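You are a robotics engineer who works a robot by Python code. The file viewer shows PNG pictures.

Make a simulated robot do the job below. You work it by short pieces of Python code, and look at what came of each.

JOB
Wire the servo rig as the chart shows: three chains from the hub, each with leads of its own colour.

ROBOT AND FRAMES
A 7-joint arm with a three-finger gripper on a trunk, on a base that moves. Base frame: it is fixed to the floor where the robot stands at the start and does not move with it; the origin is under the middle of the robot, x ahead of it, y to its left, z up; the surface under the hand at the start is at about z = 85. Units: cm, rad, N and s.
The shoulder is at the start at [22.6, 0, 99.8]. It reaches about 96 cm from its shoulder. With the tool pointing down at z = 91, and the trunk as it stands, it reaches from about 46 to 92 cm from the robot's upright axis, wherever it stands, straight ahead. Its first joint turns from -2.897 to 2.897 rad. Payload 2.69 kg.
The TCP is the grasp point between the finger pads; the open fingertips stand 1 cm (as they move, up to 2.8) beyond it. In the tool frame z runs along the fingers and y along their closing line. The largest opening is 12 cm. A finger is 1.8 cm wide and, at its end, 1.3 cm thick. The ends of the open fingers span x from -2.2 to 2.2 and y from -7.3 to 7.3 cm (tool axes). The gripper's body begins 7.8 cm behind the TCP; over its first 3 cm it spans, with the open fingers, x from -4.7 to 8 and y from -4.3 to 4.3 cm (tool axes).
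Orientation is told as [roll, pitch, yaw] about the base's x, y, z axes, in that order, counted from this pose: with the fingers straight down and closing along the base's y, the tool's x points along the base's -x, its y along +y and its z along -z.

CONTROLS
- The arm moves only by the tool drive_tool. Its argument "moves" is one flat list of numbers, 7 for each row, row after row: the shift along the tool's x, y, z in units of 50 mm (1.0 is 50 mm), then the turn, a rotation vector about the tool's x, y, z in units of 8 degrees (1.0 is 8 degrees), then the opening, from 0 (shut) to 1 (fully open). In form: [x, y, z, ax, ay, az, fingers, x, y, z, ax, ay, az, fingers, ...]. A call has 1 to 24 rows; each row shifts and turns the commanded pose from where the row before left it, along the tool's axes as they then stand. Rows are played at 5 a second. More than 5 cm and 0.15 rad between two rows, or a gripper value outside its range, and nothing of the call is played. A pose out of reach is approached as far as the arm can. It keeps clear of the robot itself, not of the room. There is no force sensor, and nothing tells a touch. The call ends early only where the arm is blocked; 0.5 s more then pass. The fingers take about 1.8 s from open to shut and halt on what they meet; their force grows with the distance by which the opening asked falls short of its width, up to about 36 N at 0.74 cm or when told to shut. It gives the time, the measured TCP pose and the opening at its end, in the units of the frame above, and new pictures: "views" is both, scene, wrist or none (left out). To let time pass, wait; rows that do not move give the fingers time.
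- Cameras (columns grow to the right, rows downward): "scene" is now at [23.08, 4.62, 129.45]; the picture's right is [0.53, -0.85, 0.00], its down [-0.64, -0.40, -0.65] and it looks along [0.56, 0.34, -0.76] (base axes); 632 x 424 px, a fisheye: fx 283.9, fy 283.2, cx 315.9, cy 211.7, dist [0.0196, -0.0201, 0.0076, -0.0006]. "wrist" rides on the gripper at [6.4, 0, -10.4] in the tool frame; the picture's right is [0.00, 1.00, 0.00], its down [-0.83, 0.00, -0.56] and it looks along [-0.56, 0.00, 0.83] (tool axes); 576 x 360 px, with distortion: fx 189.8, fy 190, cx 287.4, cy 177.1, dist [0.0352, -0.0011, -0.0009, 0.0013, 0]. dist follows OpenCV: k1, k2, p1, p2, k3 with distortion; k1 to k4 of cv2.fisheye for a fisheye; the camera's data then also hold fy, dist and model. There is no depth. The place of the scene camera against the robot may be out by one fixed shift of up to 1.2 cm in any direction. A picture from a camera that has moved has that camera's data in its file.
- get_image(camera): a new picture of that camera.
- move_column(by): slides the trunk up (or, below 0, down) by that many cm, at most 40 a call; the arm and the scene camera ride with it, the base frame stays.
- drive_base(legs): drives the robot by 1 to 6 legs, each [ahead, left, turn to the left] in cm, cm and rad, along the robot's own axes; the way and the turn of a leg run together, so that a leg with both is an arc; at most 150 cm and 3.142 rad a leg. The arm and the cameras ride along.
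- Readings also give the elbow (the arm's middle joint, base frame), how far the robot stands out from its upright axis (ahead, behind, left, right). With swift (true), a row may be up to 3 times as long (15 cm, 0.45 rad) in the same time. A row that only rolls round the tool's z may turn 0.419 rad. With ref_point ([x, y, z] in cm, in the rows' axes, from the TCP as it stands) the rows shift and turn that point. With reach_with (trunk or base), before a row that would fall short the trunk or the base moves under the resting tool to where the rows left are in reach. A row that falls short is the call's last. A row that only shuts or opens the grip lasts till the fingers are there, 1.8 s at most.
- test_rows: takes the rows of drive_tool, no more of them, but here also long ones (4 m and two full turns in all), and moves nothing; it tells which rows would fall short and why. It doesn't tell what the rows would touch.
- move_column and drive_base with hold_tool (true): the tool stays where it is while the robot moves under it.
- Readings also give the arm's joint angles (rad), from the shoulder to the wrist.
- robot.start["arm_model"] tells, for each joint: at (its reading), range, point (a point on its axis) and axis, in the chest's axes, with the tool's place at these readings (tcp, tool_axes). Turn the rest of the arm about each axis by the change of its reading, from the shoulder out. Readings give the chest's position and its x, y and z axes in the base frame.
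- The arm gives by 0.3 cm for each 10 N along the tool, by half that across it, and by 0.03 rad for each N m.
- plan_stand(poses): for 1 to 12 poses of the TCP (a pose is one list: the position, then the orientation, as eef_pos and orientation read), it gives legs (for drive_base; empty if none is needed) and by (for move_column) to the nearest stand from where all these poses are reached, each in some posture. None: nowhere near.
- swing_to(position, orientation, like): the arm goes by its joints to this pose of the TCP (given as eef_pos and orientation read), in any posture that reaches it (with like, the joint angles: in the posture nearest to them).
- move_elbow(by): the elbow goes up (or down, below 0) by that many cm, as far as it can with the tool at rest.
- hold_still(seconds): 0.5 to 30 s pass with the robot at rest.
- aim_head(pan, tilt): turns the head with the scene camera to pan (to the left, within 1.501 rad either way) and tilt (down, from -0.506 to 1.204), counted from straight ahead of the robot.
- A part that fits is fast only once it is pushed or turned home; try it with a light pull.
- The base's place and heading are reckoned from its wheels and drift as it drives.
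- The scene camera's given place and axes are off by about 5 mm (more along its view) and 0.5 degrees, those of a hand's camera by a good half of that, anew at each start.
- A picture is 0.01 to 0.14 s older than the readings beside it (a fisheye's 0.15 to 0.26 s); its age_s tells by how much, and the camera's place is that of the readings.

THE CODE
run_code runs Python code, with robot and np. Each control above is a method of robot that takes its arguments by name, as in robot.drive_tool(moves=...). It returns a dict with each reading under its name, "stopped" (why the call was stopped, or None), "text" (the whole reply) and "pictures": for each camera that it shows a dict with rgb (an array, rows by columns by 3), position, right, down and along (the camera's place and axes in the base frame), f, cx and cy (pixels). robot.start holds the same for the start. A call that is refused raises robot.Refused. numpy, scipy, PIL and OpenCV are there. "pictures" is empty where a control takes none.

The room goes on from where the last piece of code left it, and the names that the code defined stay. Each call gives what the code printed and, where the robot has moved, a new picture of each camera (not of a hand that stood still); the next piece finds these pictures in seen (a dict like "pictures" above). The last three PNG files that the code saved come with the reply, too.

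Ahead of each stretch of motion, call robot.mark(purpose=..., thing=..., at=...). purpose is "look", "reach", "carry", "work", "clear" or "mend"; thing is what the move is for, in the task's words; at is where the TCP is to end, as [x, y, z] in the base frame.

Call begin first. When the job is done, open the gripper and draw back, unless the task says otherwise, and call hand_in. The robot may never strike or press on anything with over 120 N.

Request:
begin()

```text
The code runs in /workdir/runs/start0.
t: 0.0
eef_pos: [52.44, 23.23, 112.13]
orientation: [0.002, -0.001, 0.0]
grip_width: 12.0
joint angles: [0.384, 2.066, -0.969, 1.728, -0.923, 2.0, -1.494]
elbow: [52.16, -8.85, 118.49]
trunk travel left (down, up): [-57.5, 3.8]
robot x, y, heading: [0.08, -0.15, 0.002]
stands out: [60.3, 30.6, 31.3, 30.6]
chest position: [12.72, 0.01, 99.74]
chest axes: [[1.0, 0.0, 0.0], [0.0, 1.0, 0.0], [0.0, 0.0, 1.0]]
head pan, tilt: [0.553, 0.857]
at 0 s; pictures: scene, wrist
```

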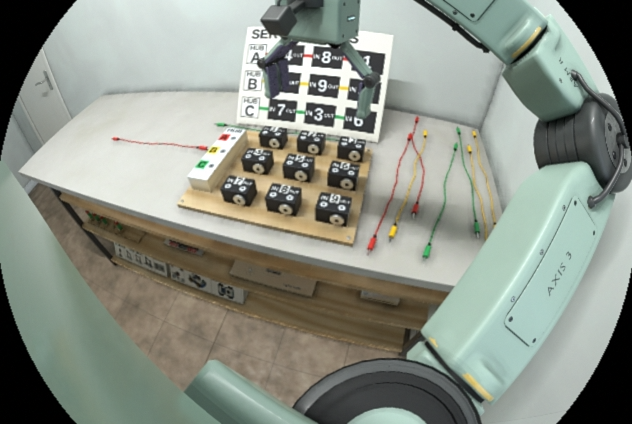

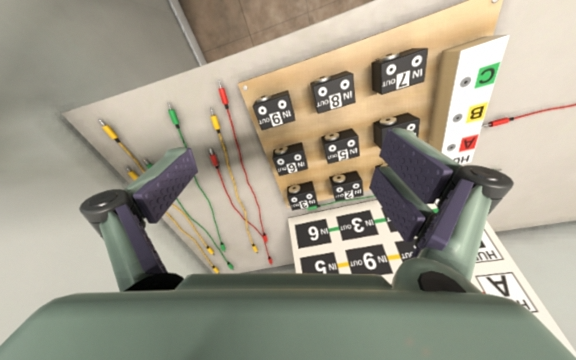

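```python
import cv2, os
from PIL import Image
print(robot.start.keys())
print(robot.start['arm_model'])
for k,v in robot.start['pictures'].items():
    print(k,{a:b for a,b in v.items() if a!='rgb'})
def save(rgb,name,box=None,s=3):
    im=Image.fromarray(np.asarray(rgb,dtype=np.uint8))
    if box: im=im.crop(box)
    im=im.resize((int(im.width*s),int(im.height*s)),Image.LANCZOS); im.save(name)
P=robot.start['pictures']
save(P['scene']['rgb'],'a.png',(170,10,510,280),4)
save(P['wrist']['rgb'],'b.png',None,2.5)
save(P['scene']['rgb'],'c.png',(60,80,280,220),5)
```

```text
dict_keys(['stopped', 'text', 't', 'eef_pos', 'orientation', 'grip_width', 'joint angles', 'elbow', 'trunk travel left (down, up)', 'robot x, y, heading', 'stands out', 'chest position', 'chest axes', 'head pan, tilt', 'pictures', 'arm_model'])
{'at': [0.38345, 2.06734, -0.96848, 1.7277, -0.92276, 2.0005, -1.49348], 'range': [[-2.86234, 2.86234], [-1.15192, 2.16421], [-2.56563, 2.56563], [0.03491, 2.56563], [-2.86234, 2.86234], [-2.00713, 2.00713], [-3.00197, 3.00197]], 'point': [[10.0, 0.0, 10.0], [10.0, 0.0, 0.0], [18.81, -3.55, 5.14], [39.56, -8.79, 18.9], [41.63, 0.98, 25.65], [39.91, 23.16, 35.87], [39.91, 23.16, 28.87]], 'axis': [[0.0, 0.0, -1.0], [-0.374, -0.9274, 0.0], [0.8154, -0.3289, 0.4763], [-0.5759, -0.3785, 0.7246], [-0.0701, 0.9059, 0.4176], [-0.997, -0.0773, 0.0002], [-0.0003, 0.001, -1.0]], 'slides': [False, False, False, False, False, False, False], 'tcp': [39.9, 23.18, 12.33], 'tool_axes': [[-1.0, 0.0, 0.0003], [0.0, 1.0, 0.001], [-0.0003, 0.001, -1.0]]}
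scene {'position': array([ 23.08,   4.62, 129.45]), 'right': array([ 0.5254, -0.8509,  0.    ]), 'down': array([-0.6436, -0.3974, -0.6541]), 'along': array([ 0.5565,  0.3437, -0.7564]), 'f': 283.9, 'cx': 315.9, 'cy': 211.7, 'fy': 283.2, 'dist': array([ 0.0196, -0.0201,  0.0076, -0.0006]), 'model': 'fisheye', 'age_s': 0.188}
wrist {'position': array([ 46.08,  23.17, 122.48]), 'right': array([-0.0054,  1.    ,  0.0011]), 'down': array([0.8321, 0.0039, 0.5547]), 'along': array([ 0.5547,  0.0039, -0.8321]), 'f': 189.8, 'cx': 287.4, 'cy': 177.1, 'fy': 190.0, 'dist': array([ 0.0352, -0.0011, -0.0009,  0.0013,  0.    ]), 'model': 'radial', 'age_s': 0.052}
at 0 s; pictures: a.png, b.png, c.png
```

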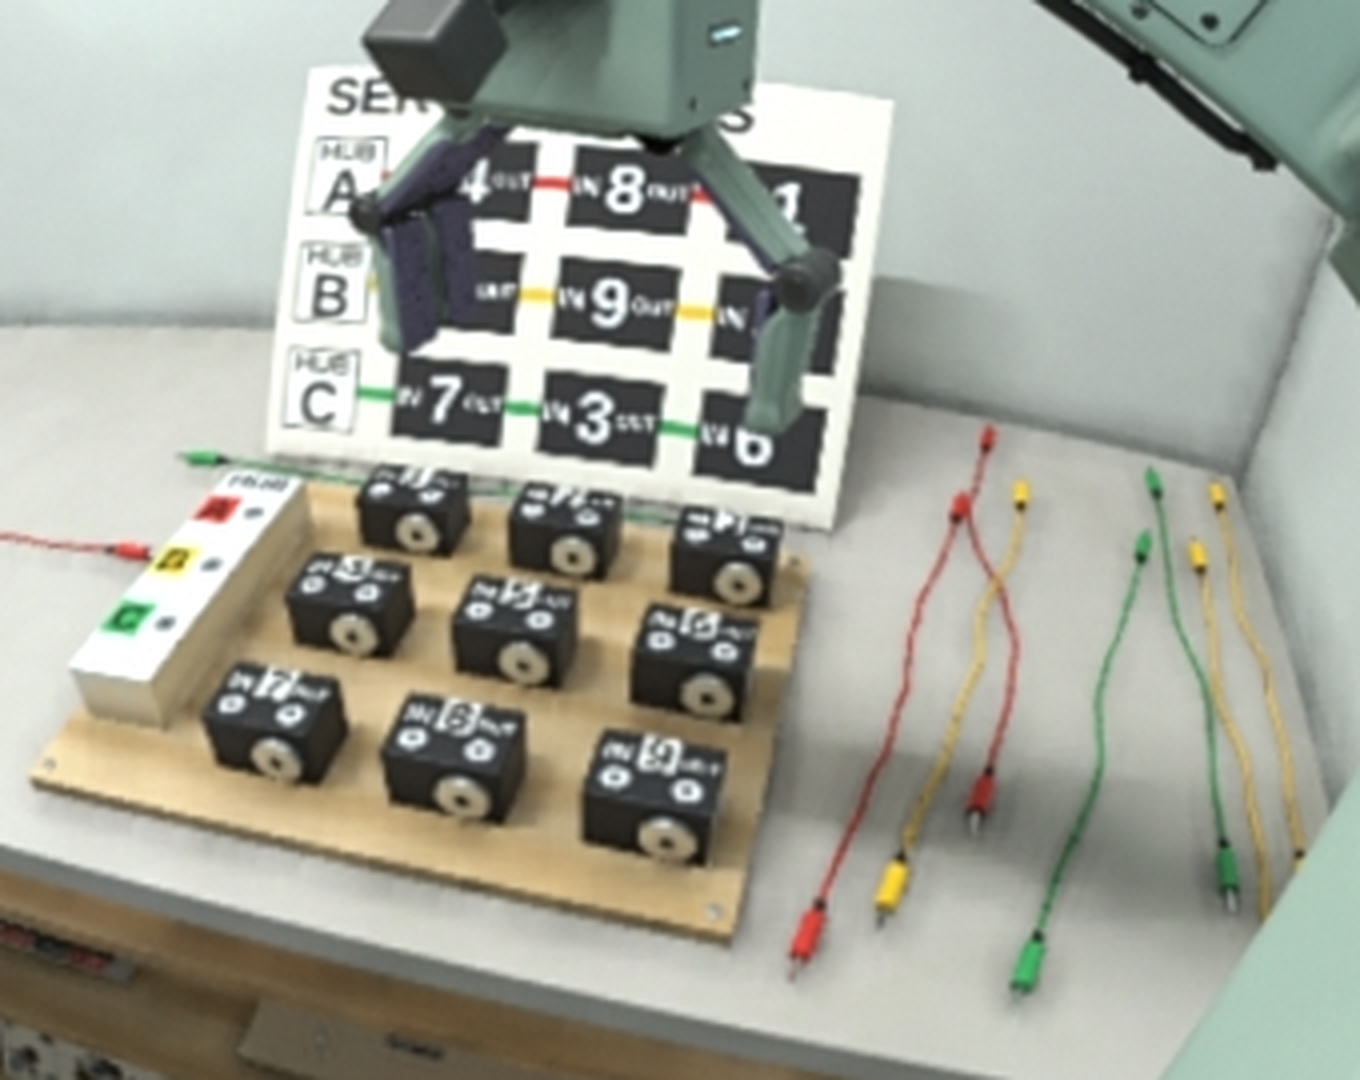

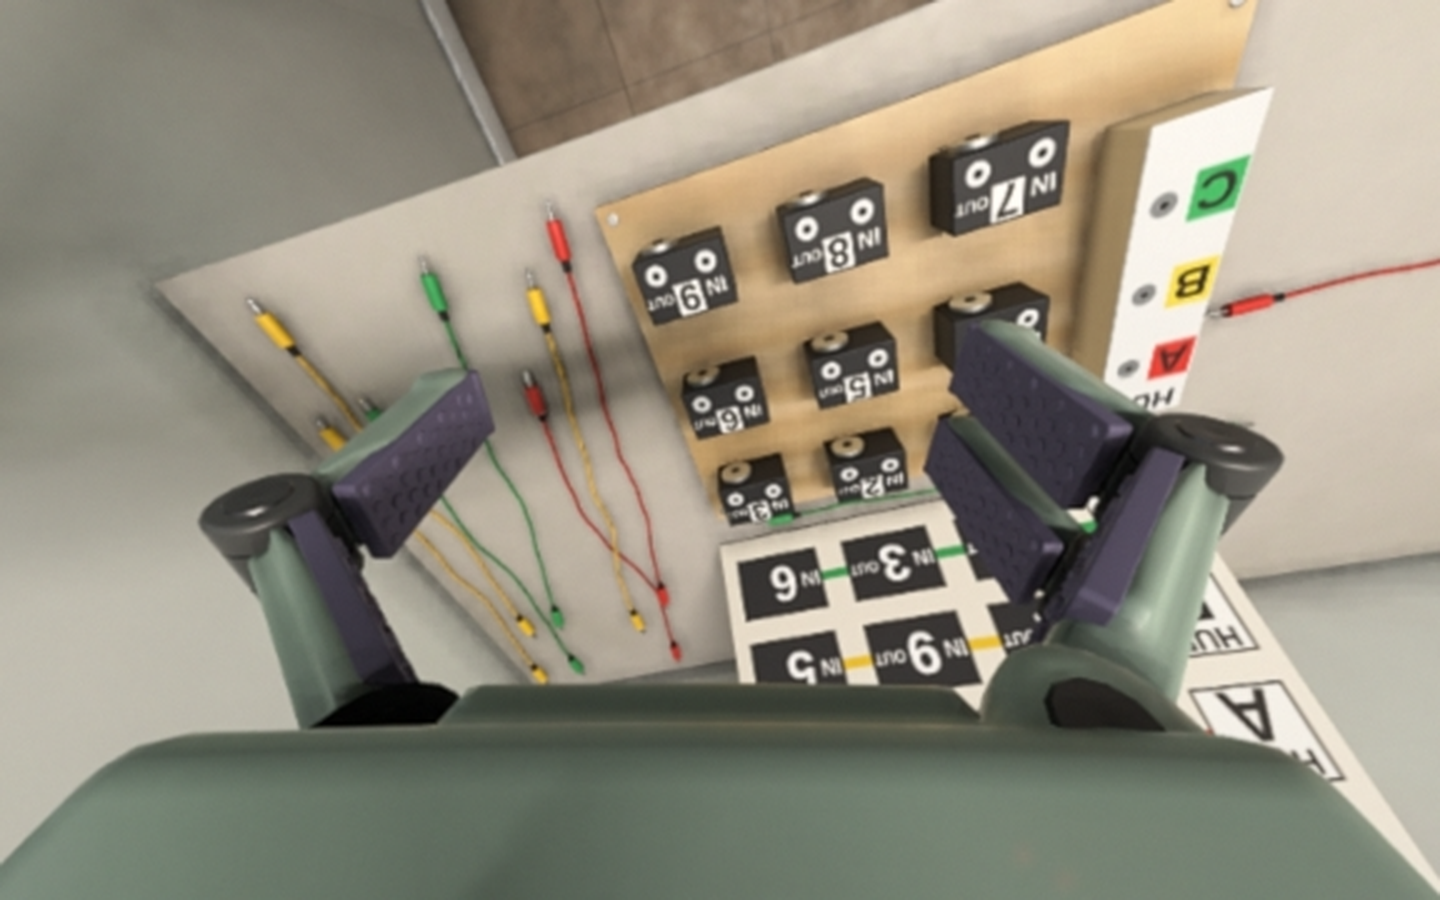

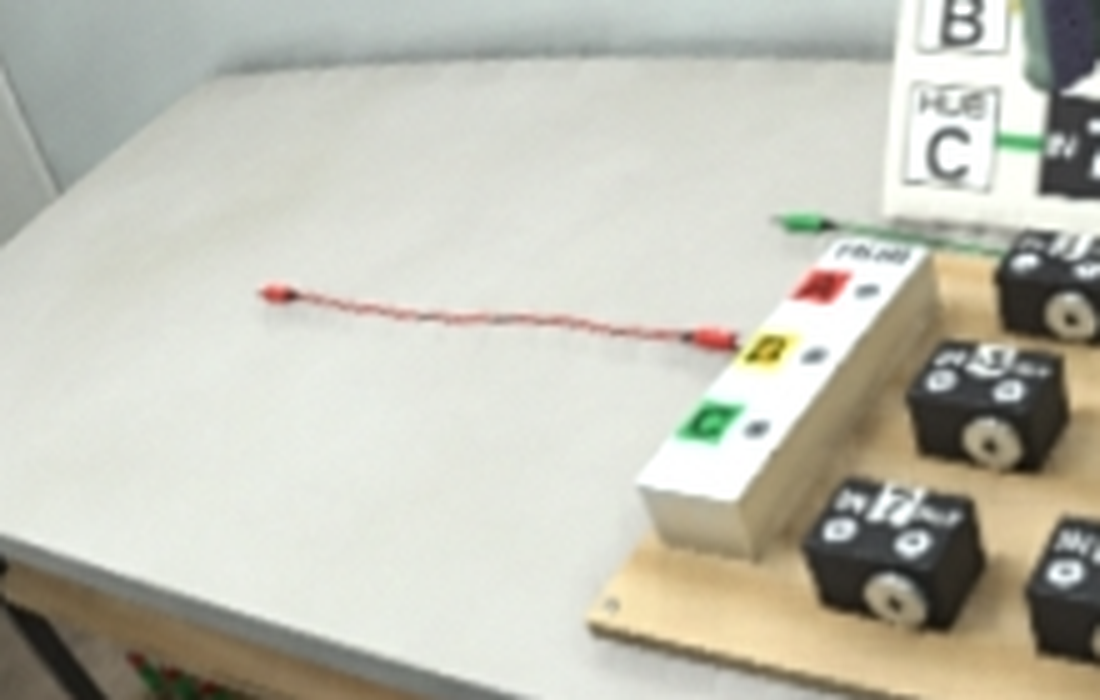

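```python
from scipy.spatial.transform import Rotation as Rot
from scipy.optimize import least_squares
def camR(c): 
    R=np.array([c['right'],c['down'],c['along']],float).T
    U,_,V=np.linalg.svd(R); return U@V
def Kof(c): return np.array([[c['f'],0,c['cx']],[0,c['fy'],c['cy']],[0,0,1.]])
def proj(c,X):
    X=np.atleast_2d(np.asarray(X,float)); p=(X-np.asarray(c['position']))@camR(c)
    d=np.asarray(c['dist'],float)
    if c['model']=='fisheye':
        r=np.hypot(p[:,0],p[:,1]); th=np.arctan2(r,p[:,2]); td=th*(1+d[0]*th**2+d[1]*th**4+d[2]*th**6+d[3]*th**8)
        s=td/np.maximum(r,1e-9); x=p[:,0]*s; y=p[:,1]*s
    else:
        z=np.maximum(p[:,2],1e-3); a=p[:,0]/z; b=p[:,1]/z; r2=np.minimum(a*a+b*b,12); k=1+d[0]*r2+d[1]*r2**2+d[4]*r2**3
        x=a*k+2*d[2]*a*b+d[3]*(r2+2*a*a); y=b*k+d[2]*(r2+2*b*b)+2*d[3]*a*b
    return np.c_[c['f']*x+c['cx'],c['fy']*y+c['cy']]
def ray(c,uv):
    uv=np.atleast_2d(np.asarray(uv,float)).reshape(-1,1,2)
    if c['model']=='fisheye': n=cv2.fisheye.undistortPoints(uv,Kof(c),np.asarray(c['dist'],float))
    else: n=cv2.undistortPointsIter(uv,Kof(c),np.asarray(c['dist'],float),None,None,(3,50,1e-9))
    n=n.reshape(-1,2); d=np.c_[n,np.ones(len(n))]@camR(c).T
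    return d/np.linalg.norm(d,axis=1,keepdims=True)
def onz(c,uv,z):
    d=ray(c,uv); o=np.asarray(c['position']); return o+d*((z-o[2])/d[:,2:3])
def tri(obs):
    A=np.zeros((3,3));b=np.zeros(3)
    for c,uv in obs:
        d=ray(c,uv)[0];M=np.eye(3)-np.outer(d,d);A+=M;b+=M@np.asarray(c['position'])
    X=np.linalg.solve(A,b); return X,[np.round(proj(c,X)[0]-uv,1) for c,uv in obs]
S0,W0=P['scene'],P['wrist']
def a2s(x,y): return np.array([170+(x+.5)/4-.5,10+(y+.5)/4-.5])
def b2w(x,y): return np.array([(x+.5)/2.5-.5,(y+.5)/2.5-.5])
pts={'7in':((231,705),(1042,152)),'7out':((291,713),(978,174)),'8in':((412,737),(862,211)),'8out':((479,749),(806,229)),
'9in':((614,777),(705,261)),'9out':((686,790),(656,276)),'5in':((479,610),(877,357)),'5out':((539,620),(831,370)),'6in':((661,640),(744,394)),'6out':((725,651),(702,404)),
'4in':((314,585),(1028,318)),'2in':((531,510),(890,463)),'2out':((589,517),(849,473)),'3in':((698,534),(773,490)),'3out':((755,543),(735,499)),
'A':((253,513),(1128,368)),'B':((210,565),(1144,294)),'C':((165,623),(1163,205)),'screwR':((714,911),(613,218)),'screwL':((49,765),(1237,2)),
'r1':((807,932),(558,242)),'y1':((892,885),(538,304)),'r2':((982,795),(535,402)),'g1':((1027,964),(433,293)),'r1far':((960,507),(662,595)),'r2far':((989,437),(676,652)),'y1far':((1021,493),(638,620)),'g1far':((1143,547),(557,617)),'g2far':((1153,483),(575,664)),'y2far':((1198,555),(526,626)),'y3far':((1217,495),(540,675))}
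T={}
for k,(a,b) in pts.items():
    X,e=tri([(S0,a2s(*a)),(W0,b2w(*b))]);T[k]=X;print(k,X.round(2),e)
```

```text
7in [47.64 40.78 91.3 ] [array([-0.6, -0.2]), array([-1.2,  0.6])]
7out [48.63 37.52 91.52] [array([-0.9, -0.2]), array([-1.5,  0.8])]
8in [50.48 31.43 91.38] [array([-1.2, -0. ]), array([-1.4,  1. ])]
8out [51.46 28.24 91.39] [array([-1.3,  0.1]), array([-1.4,  1.1])]
9in [53.4  22.12 91.08] [array([-1.5,  0.3]), array([-1.4,  1.3])]
9out [54.37 18.94 91.09] [array([-1.7,  0.5]), array([-1.5,  1.5])]
5in [59.52 33.98 91.71] [array([-1.2,  0.1]), array([-1.4,  0.8])]
5out [60.66 31.   91.44] [array([-1.4,  0.2]), array([-1.4,  1. ])]
6in [62.79 24.9  91.18] [array([-1.5,  0.5]), array([-1.3,  1.2])]
6out [63.73 21.73 91.15] [array([-1.7,  0.7]), array([-1.4,  1.5])]
4in [56.72 43.12 91.82] [array([-0.9, -0.2]), array([-1.5,  0.5])]
2in [68.45 36.65 91.91] [array([-1.1,  0.2]), array([-1.2,  0.8])]
2out [69.76 33.61 91.66] [array([-1.6,  0.4]), array([-1.5,  1.2])]
3in [71.98 27.63 91.28] [array([-1.7,  0.8]), array([-1.3,  1.5])]
3out [73.06 24.45 91.22] [array([-1.5,  0.9]), array([-1.2,  1.5])]
A [60.1  50.99 92.06] [array([-0.3, -0.1]), array([-0.6,  0.1])]
B [55.19 49.77 91.82] [array([-0.2, -0.1]), array([-0.4,  0.1])]
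C [50.26 48.42 91.64] [array([-0.2, -0.1]), array([-0.4,  0.1])]
screwR [51.66 15.76 87.19] [array([-2. ,  0.6]), array([-1.6,  1.7])]
screwL [41.36 50.6  87.19] [array([-0.1, -0.1]), array([-0.4,  0.2])]
r1 [53.31 11.6  86.51] [array([-1.7,  0.6]), array([-1.3,  1.4])]
y1 [57.78  9.19 86.58] [array([-2.1,  1. ]), array([-1.6,  1.8])]
r2 [66.4   7.07 86.13] [array([-1.4,  0.9]), array([-1. ,  1.3])]
g1 [57.06  1.59 86.4 ] [array([-1.6,  0.9]), array([-1.3,  1.4])]
r1far [91.81 16.59 86.39] [array([-1.,  1.]), array([-0.7,  1.4])]
r2far [103.59  17.67  86.11] [array([-1. ,  1.2]), array([-0.6,  1.6])]
y1far [96.9  13.3  86.15] [array([-1.1,  1.3]), array([-0.7,  1.6])]
g1far [96.37  3.51 86.02] [array([-0.9,  1.1]), array([-0.7,  1.5])]
g2far [105.74   4.31  86.34] [array([-0.8,  1.1]), array([-0.6,  1.5])]
y2far [97.89 -0.51 86.23] [array([-1. ,  1.3]), array([-0.8,  1.7])]
y3far [108.76  -0.96  86.  ] [array([-0.7,  1.1]), array([-0.6,  1.4])]
at 0 s; pictures: none, as the robot has not moved
```

```python
from PIL import ImageDraw
def topview(c,z,x0,x1,y0,y1,s=10,name=None,grid=5):
    # up = +x, left=+y
    xs=np.arange(x1,x0,-1/s); ys=np.arange(y1,y0,-1/s)
    X,Y=np.meshgrid(xs,ys,indexing='ij')
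    uv=proj(c,np.c_[X.ravel(),Y.ravel(),np.full(X.size,z)]).reshape(X.shape+(2,)).astype(np.float32)
    im=cv2.remap(np.asarray(c['rgb'],np.uint8),uv[...,0],uv[...,1],cv2.INTER_CUBIC)
    im=Image.fromarray(im);d=ImageDraw.Draw(im)
    if grid:
        for x in np.arange(np.ceil(x0/grid)*grid,x1,grid):
            d.text((2,(x1-x)*s-5),'%g'%x,fill=(0,0,255))
            for y in np.arange(np.ceil(y0/grid)*grid,y1,grid):
                u,v=(y1-y)*s,(x1-x)*s; d.line((u-3,v,u+3,v),fill=(0,0,255)); d.line((u,v-3,u,v+3),fill=(0,0,255))
        for y in np.arange(np.ceil(y0/grid)*grid,y1,grid): d.text(((y1-y)*s-5,2),'%g'%y,fill=(0,0,255))
    if name: im.save(name)
    return im
topview(S0,85.6,25,125,-25,115,10,'a.png')
topview(W0,85.6,25,125,-25,115,10,'b.png')
```

```text
at 0 s; pictures: a.png, b.png
```

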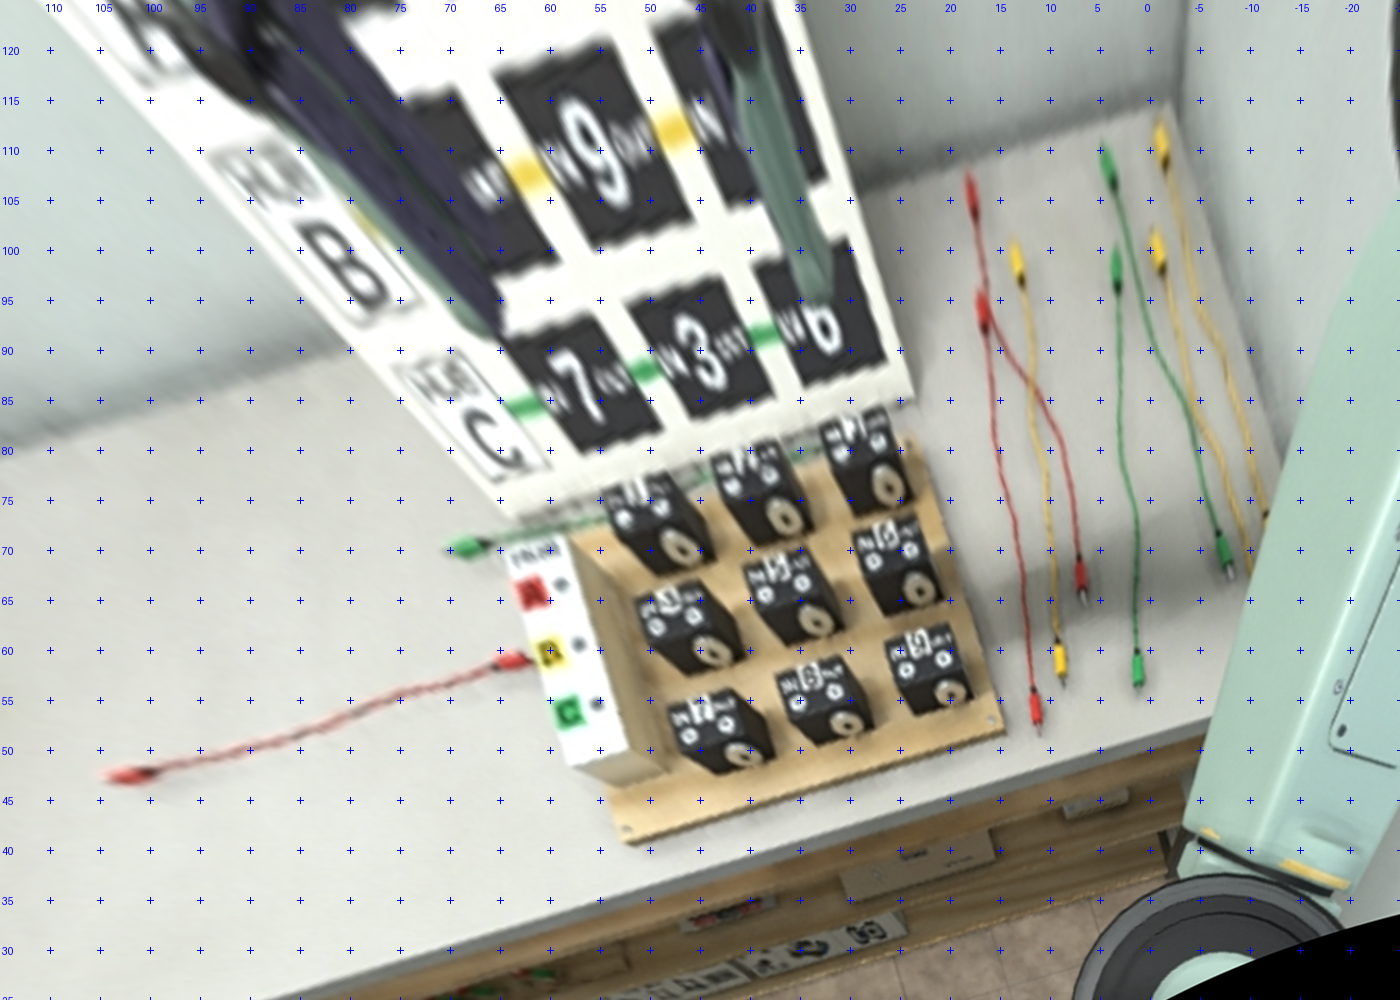

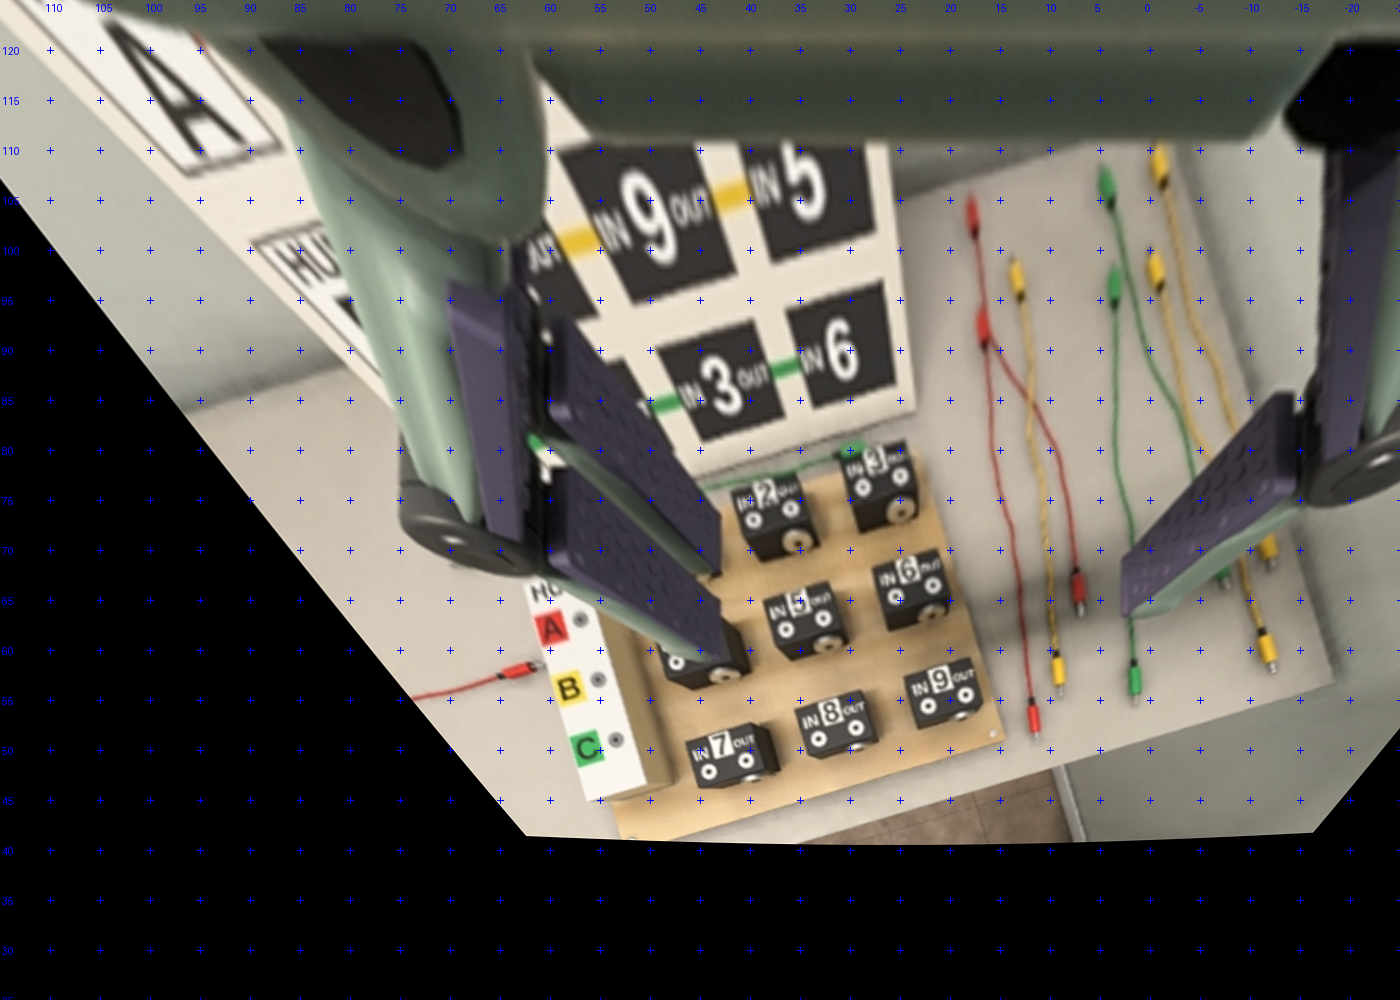

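```python
save(W0['rgb'],'a.png',(40,0,260,150),6)
save(W0['rgb'],'b.png',(340,110,530,290),6)
save(S0['rgb'],'c.png',(240,0,400,130),8)
print(onz(W0,[b2w(157,287),b2w(510,160),b2w(950,12),b2w(590,680)],85))
print(onz(W0,[b2w(443,0),b2w(516,155)],0), onz(W0,[b2w(421,0),b2w(497,158)],8))
for k,(a,b) in {'chartBR':((833,529),(720,546)),'6tl':((706,393),(826,607)),'6br':((812,493),(740,562)),'9tl':((562,256),(980,680)),'9br':((668,351),(865,623))}.items():
    print(k,tri([(S0,a2s(*a)),(W0,b2w(*b))]))
```

```text
[[ 57.21368236 -18.99514762  85.        ]
 [ 48.33794936   9.1768932   85.        ]
 [ 41.05961219  36.49932718  85.        ]
 [110.9446281    5.42869257  85.        ]]
[[ 2.86217661e+01 -2.85215639e+01  1.42108547e-14]
 [ 5.25151079e+01 -2.10265124e+01  0.00000000e+00]] [[ 29.86865284 -28.94348245   8.        ]
 [ 52.68340018 -22.11815953   8.        ]]
chartBR (array([83.85536811, 23.24312744, 86.33635775]), [array([-1.4,  1. ]), array([-0.9,  1.4])])
6tl (array([84.81570116, 33.55855413, 93.08120629]), [array([-0.7,  0.6]), array([-0.5,  0.9])])
6br (array([84.48438552, 25.32021295, 88.05654508]), [array([-1.5,  1.1]), array([-1. ,  1.6])])
9tl (array([ 82.15845782,  43.25469185, 101.72011409]), [array([-1.4,  0.7]), array([-1.3,  1.6])])
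9br (array([83.85394351, 36.28372619, 95.73281237]), [array([-1.6,  1. ]), array([-1.3,  1.9])])
at 0 s; pictures: a.png, b.png, c.png
```

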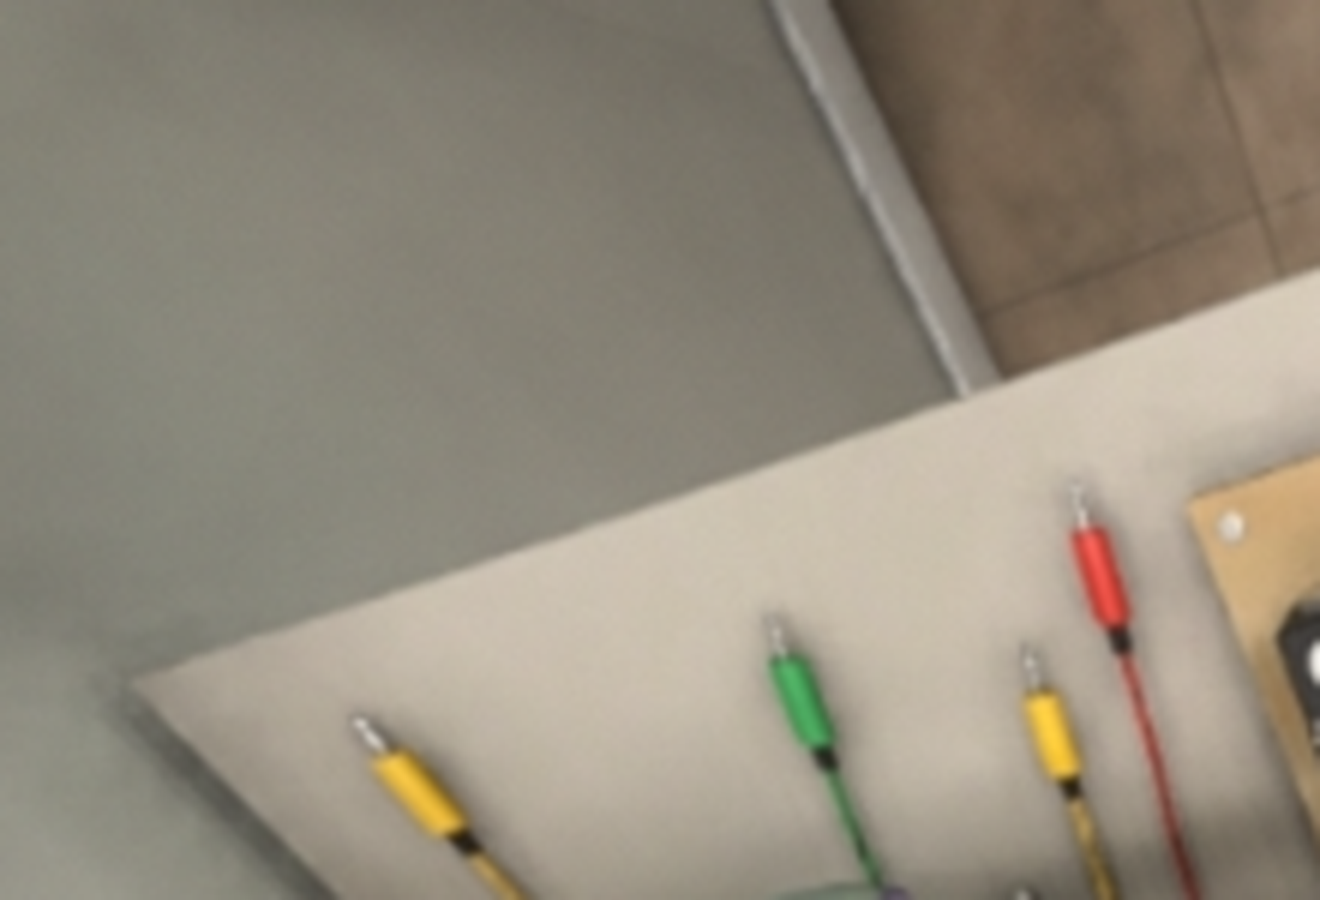

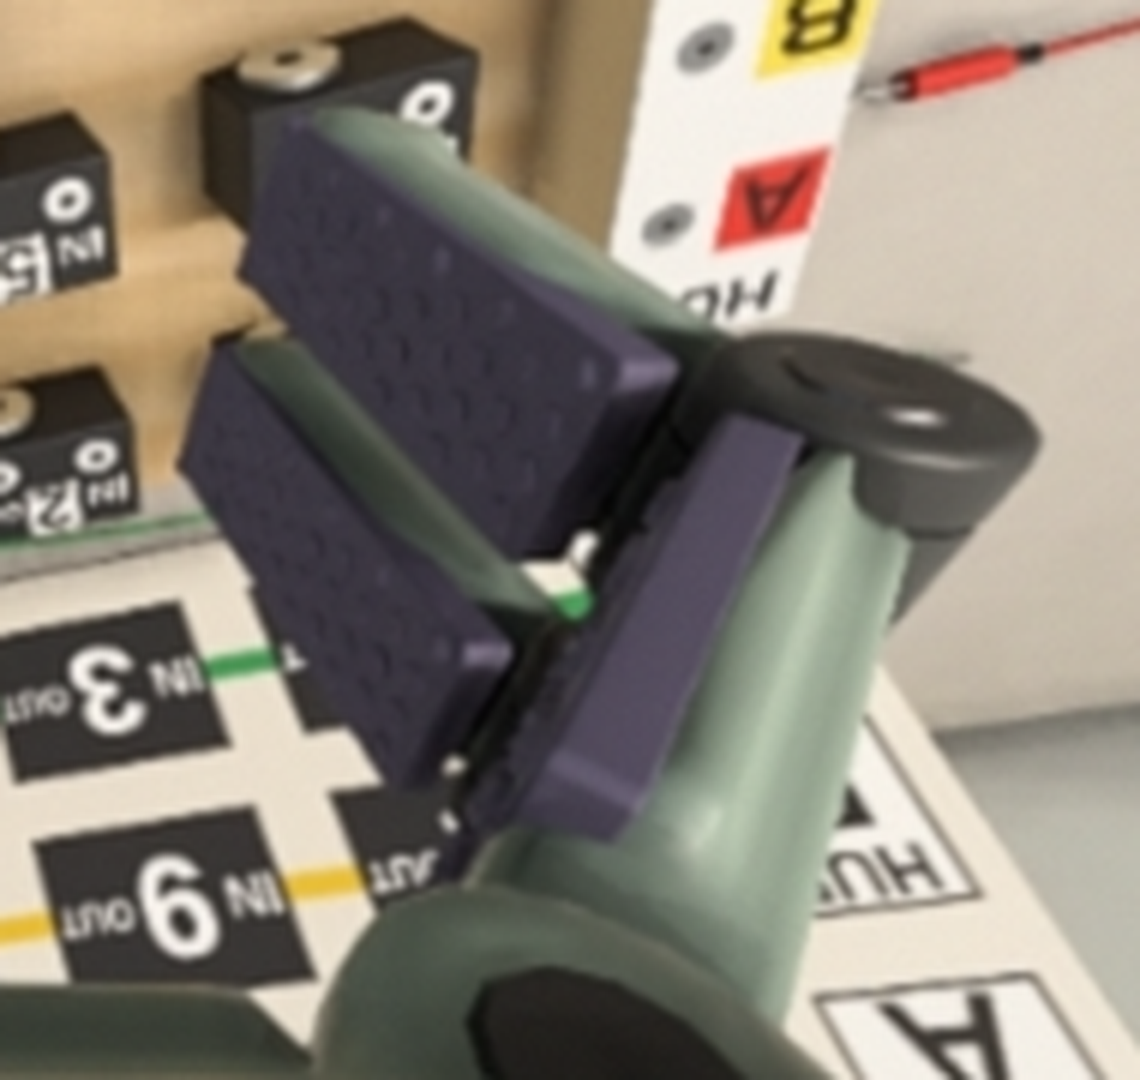

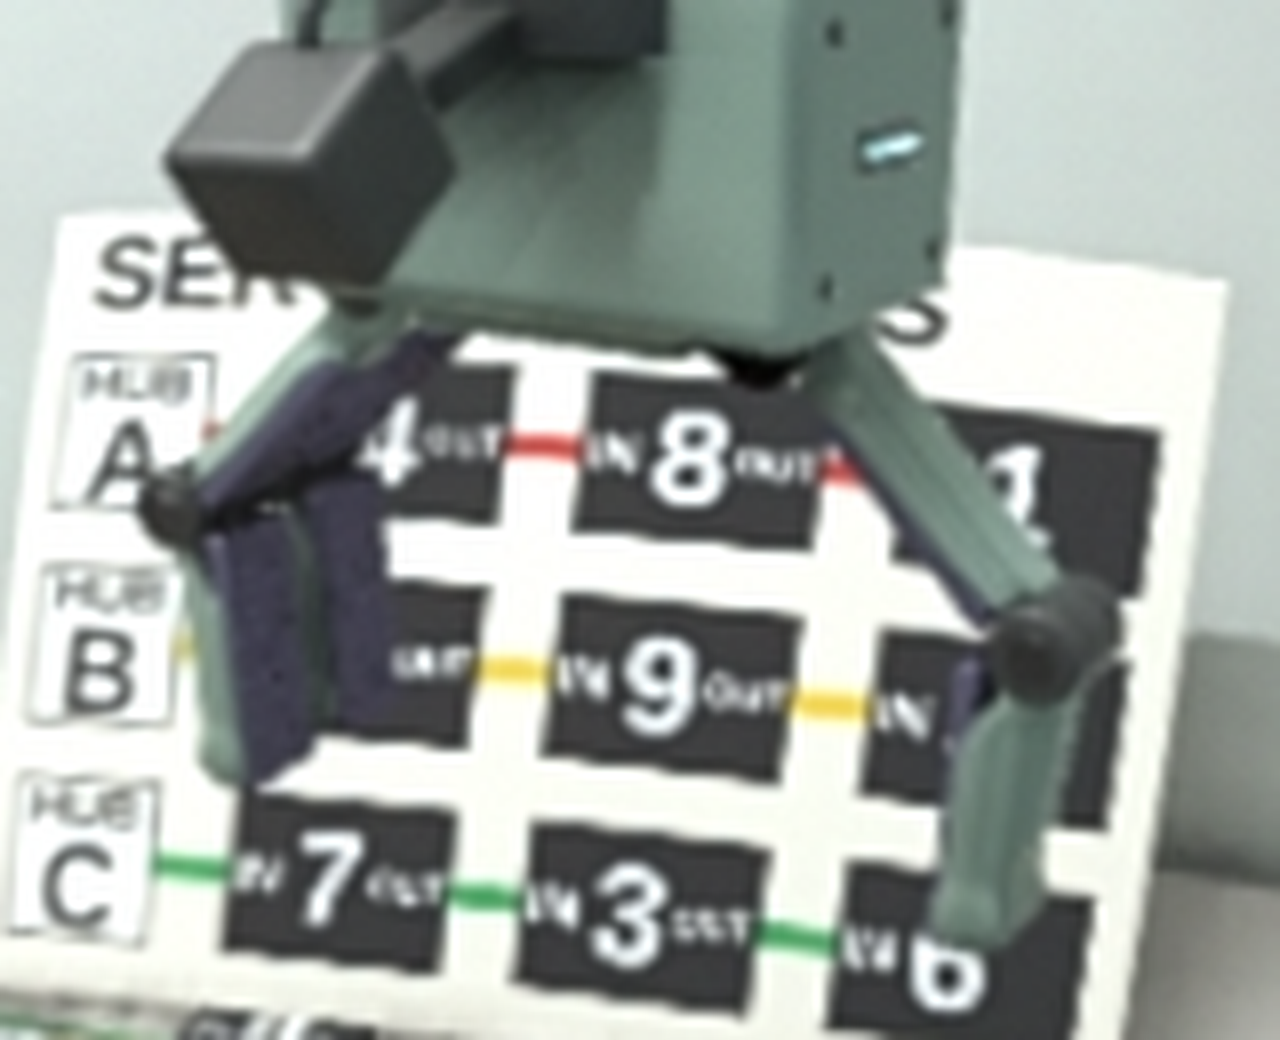

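```python
R0=np.diag([-1.,1,-1])
def Rof(o): return Rot.from_euler('xyz',o).as_matrix()@R0
def oof(R): return Rot.from_matrix(R@R0).as_euler('xyz')
st=robot.start
Rt=Rof(st['orientation']); pt=np.array(st['eef_pos'])
print((W0['position']-pt)@Rt, Rt.T@camR(W0))
CT=dict(W0); CT['position']=np.array([6.4,0,-10.4]); ang=np.arctan2(.5547,.8321)
CT['right']=np.array([0,1.,0]);CT['down']=np.array([-np.cos(ang),0,-np.sin(ang)]);CT['along']=np.array([-np.sin(ang),0,np.cos(ang)])
def ony(c,uv,y):
    d=ray(c,uv); o=np.asarray(c['position']); return o+d*((y-o[1])/d[:,1:2])
def un(x,y,box,s): return np.array([box[0]+(x+.5)/s-.5,box[1]+(y+.5)/s-.5])
for p in [(280,120),(238,275),(612,365),(515,555),(212,343),(178,467),(462,650),(395,785)]:
    print(p,ony(CT,un(*p,(340,110),6),6).round(2))
for p in [(478,370),(495,430),(355,490),(388,558)]:
    print(p,ony(CT,b2w(*p),-6).round(2))
TH=np.radians(17.3)
B=Rot.from_euler('z',TH).as_matrix()  # bench->base
for k in T: print(k,(T[k]@B).round(1))
```

```text
[  6.34964682  -0.03928718 -10.35645411] [[ 5.40286129e-03 -8.32609442e-01 -5.53834205e-01]
 [ 9.99984996e-01  4.99905083e-03  2.23988208e-03]
 [ 9.03698374e-04 -5.53837997e-01  8.32623958e-01]]
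(280, 120) [[2.32 6.   0.92]]
(238, 275) [[0.63 6.   0.81]]
(612, 365) [[ 2.41  6.   -3.96]]
(515, 555) [[ 0.82  6.   -4.  ]]
(212, 343) [[-0.3   6.    0.92]]
(178, 467) [[-2.01  6.    0.85]]
(462, 650) [[-0.16  6.   -3.98]]
(395, 785) [[-1.73  6.   -4.01]]
(478, 370) [[ 1.32 -6.    0.51]]
(495, 430) [[-0.39 -6.    0.43]]
(355, 490) [[ 1.35 -6.   -4.21]]
(388, 558) [[-0.16 -6.   -4.29]]
7in [57.6 24.8 91.3]
7out [57.6 21.4 91.5]
8in [57.5 15.  91.4]
8out [57.5 11.7 91.4]
9in [57.6  5.2 91.1]
9out [57.5  1.9 91.1]
5in [66.9 14.7 91.7]
5out [67.1 11.6 91.4]
6in [67.4  5.1 91.2]
6out [67.3  1.8 91.2]
4in [67.  24.3 91.8]
2in [76.2 14.6 91.9]
2out [76.6 11.3 91.7]
3in [76.9  5.  91.3]
3out [77.   1.6 91.2]
A [72.5 30.8 92.1]
B [67.5 31.1 91.8]
C [62.4 31.3 91.6]
screwR [54.  -0.3 87.2]
screwL [54.5 36.  87.2]
r1 [54.4 -4.8 86.5]
y1 [57.9 -8.4 86.6]
r2 [ 65.5 -13.   86.1]
g1 [ 54.9 -15.4  86.4]
r1far [ 92.6 -11.5  86.4]
r2far [104.2 -13.9  86.1]
y1far [ 96.5 -16.1  86.2]
g1far [ 93.1 -25.3  86. ]
g2far [102.2 -27.3  86.3]
y2far [ 93.3 -29.6  86.2]
y3far [103.6 -33.3  86. ]
at 0 s; pictures: none, as the robot has not moved
```

```python
LOG=[]
def keep(r,tag=''):
    global cur
    cur=r
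    LOG.append((tag,r)); return r
keep(robot.start,'start')
robot.mark(purpose='reach',thing='servo rig and leads',at=[49.0,49.0,112.1])
r=robot.drive_base(legs=[[7.5,10.5,0.30]]); keep(r,'base'); print(r['text'])
r=robot.aim_head(pan=0.0,tilt=0.90); keep(r,'head'); print(r['text'])
S1=r['pictures']['scene']
r=robot.get_image(camera='wrist'); print(r.keys()); W1=r['pictures']['wrist']
save(S1['rgb'],'a.png',(110,0,560,300),3.3); save(W1['rgb'],'b.png',None,2.5)
```

```text
t: 1.7
eef_pos: [49.1, 49.27, 112.07]
orientation: [0.0, 0.0, 0.301]
grip_width: 12.0
joint angles: [0.384, 2.068, -0.969, 1.728, -0.923, 2.0, -1.494]
elbow: [58.46, 18.7, 118.91]
trunk travel left (down, up): [-57.5, 3.8]
robot x, y, heading: [5.73, 11.29, 0.303]
stands out: [60.3, 30.6, 31.4, 30.6]
chest position: [17.85, 15.3, 99.71]
chest axes: [[0.9546, 0.2979, -0.0001], [-0.2979, 0.9546, -0.0002], [0.0, 0.0002, 1.0]]
head pan, tilt: [0.553, 0.857]
t: 3.1
eef_pos: [49.11, 49.31, 112.08]
orientation: [0.002, 0.0, 0.303]
grip_width: 12.0
joint angles: [0.384, 2.066, -0.969, 1.728, -0.923, 2.0, -1.494]
elbow: [58.62, 18.78, 118.45]
trunk travel left (down, up): [-57.5, 3.8]
robot x, y, heading: [5.75, 11.34, 0.305]
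stands out: [60.3, 30.6, 31.3, 30.6]
chest position: [17.87, 15.33, 99.71]
chest axes: [[0.9545, 0.2983, 0.0], [-0.2983, 0.9545, 0.0], [0.0, 0.0, 1.0]]
head pan, tilt: [-0.002, 0.901]
dict_keys(['stopped', 'text', 'taken', 'pictures'])
at 3 s; pictures: scene, wrist, a.png, b.png
```

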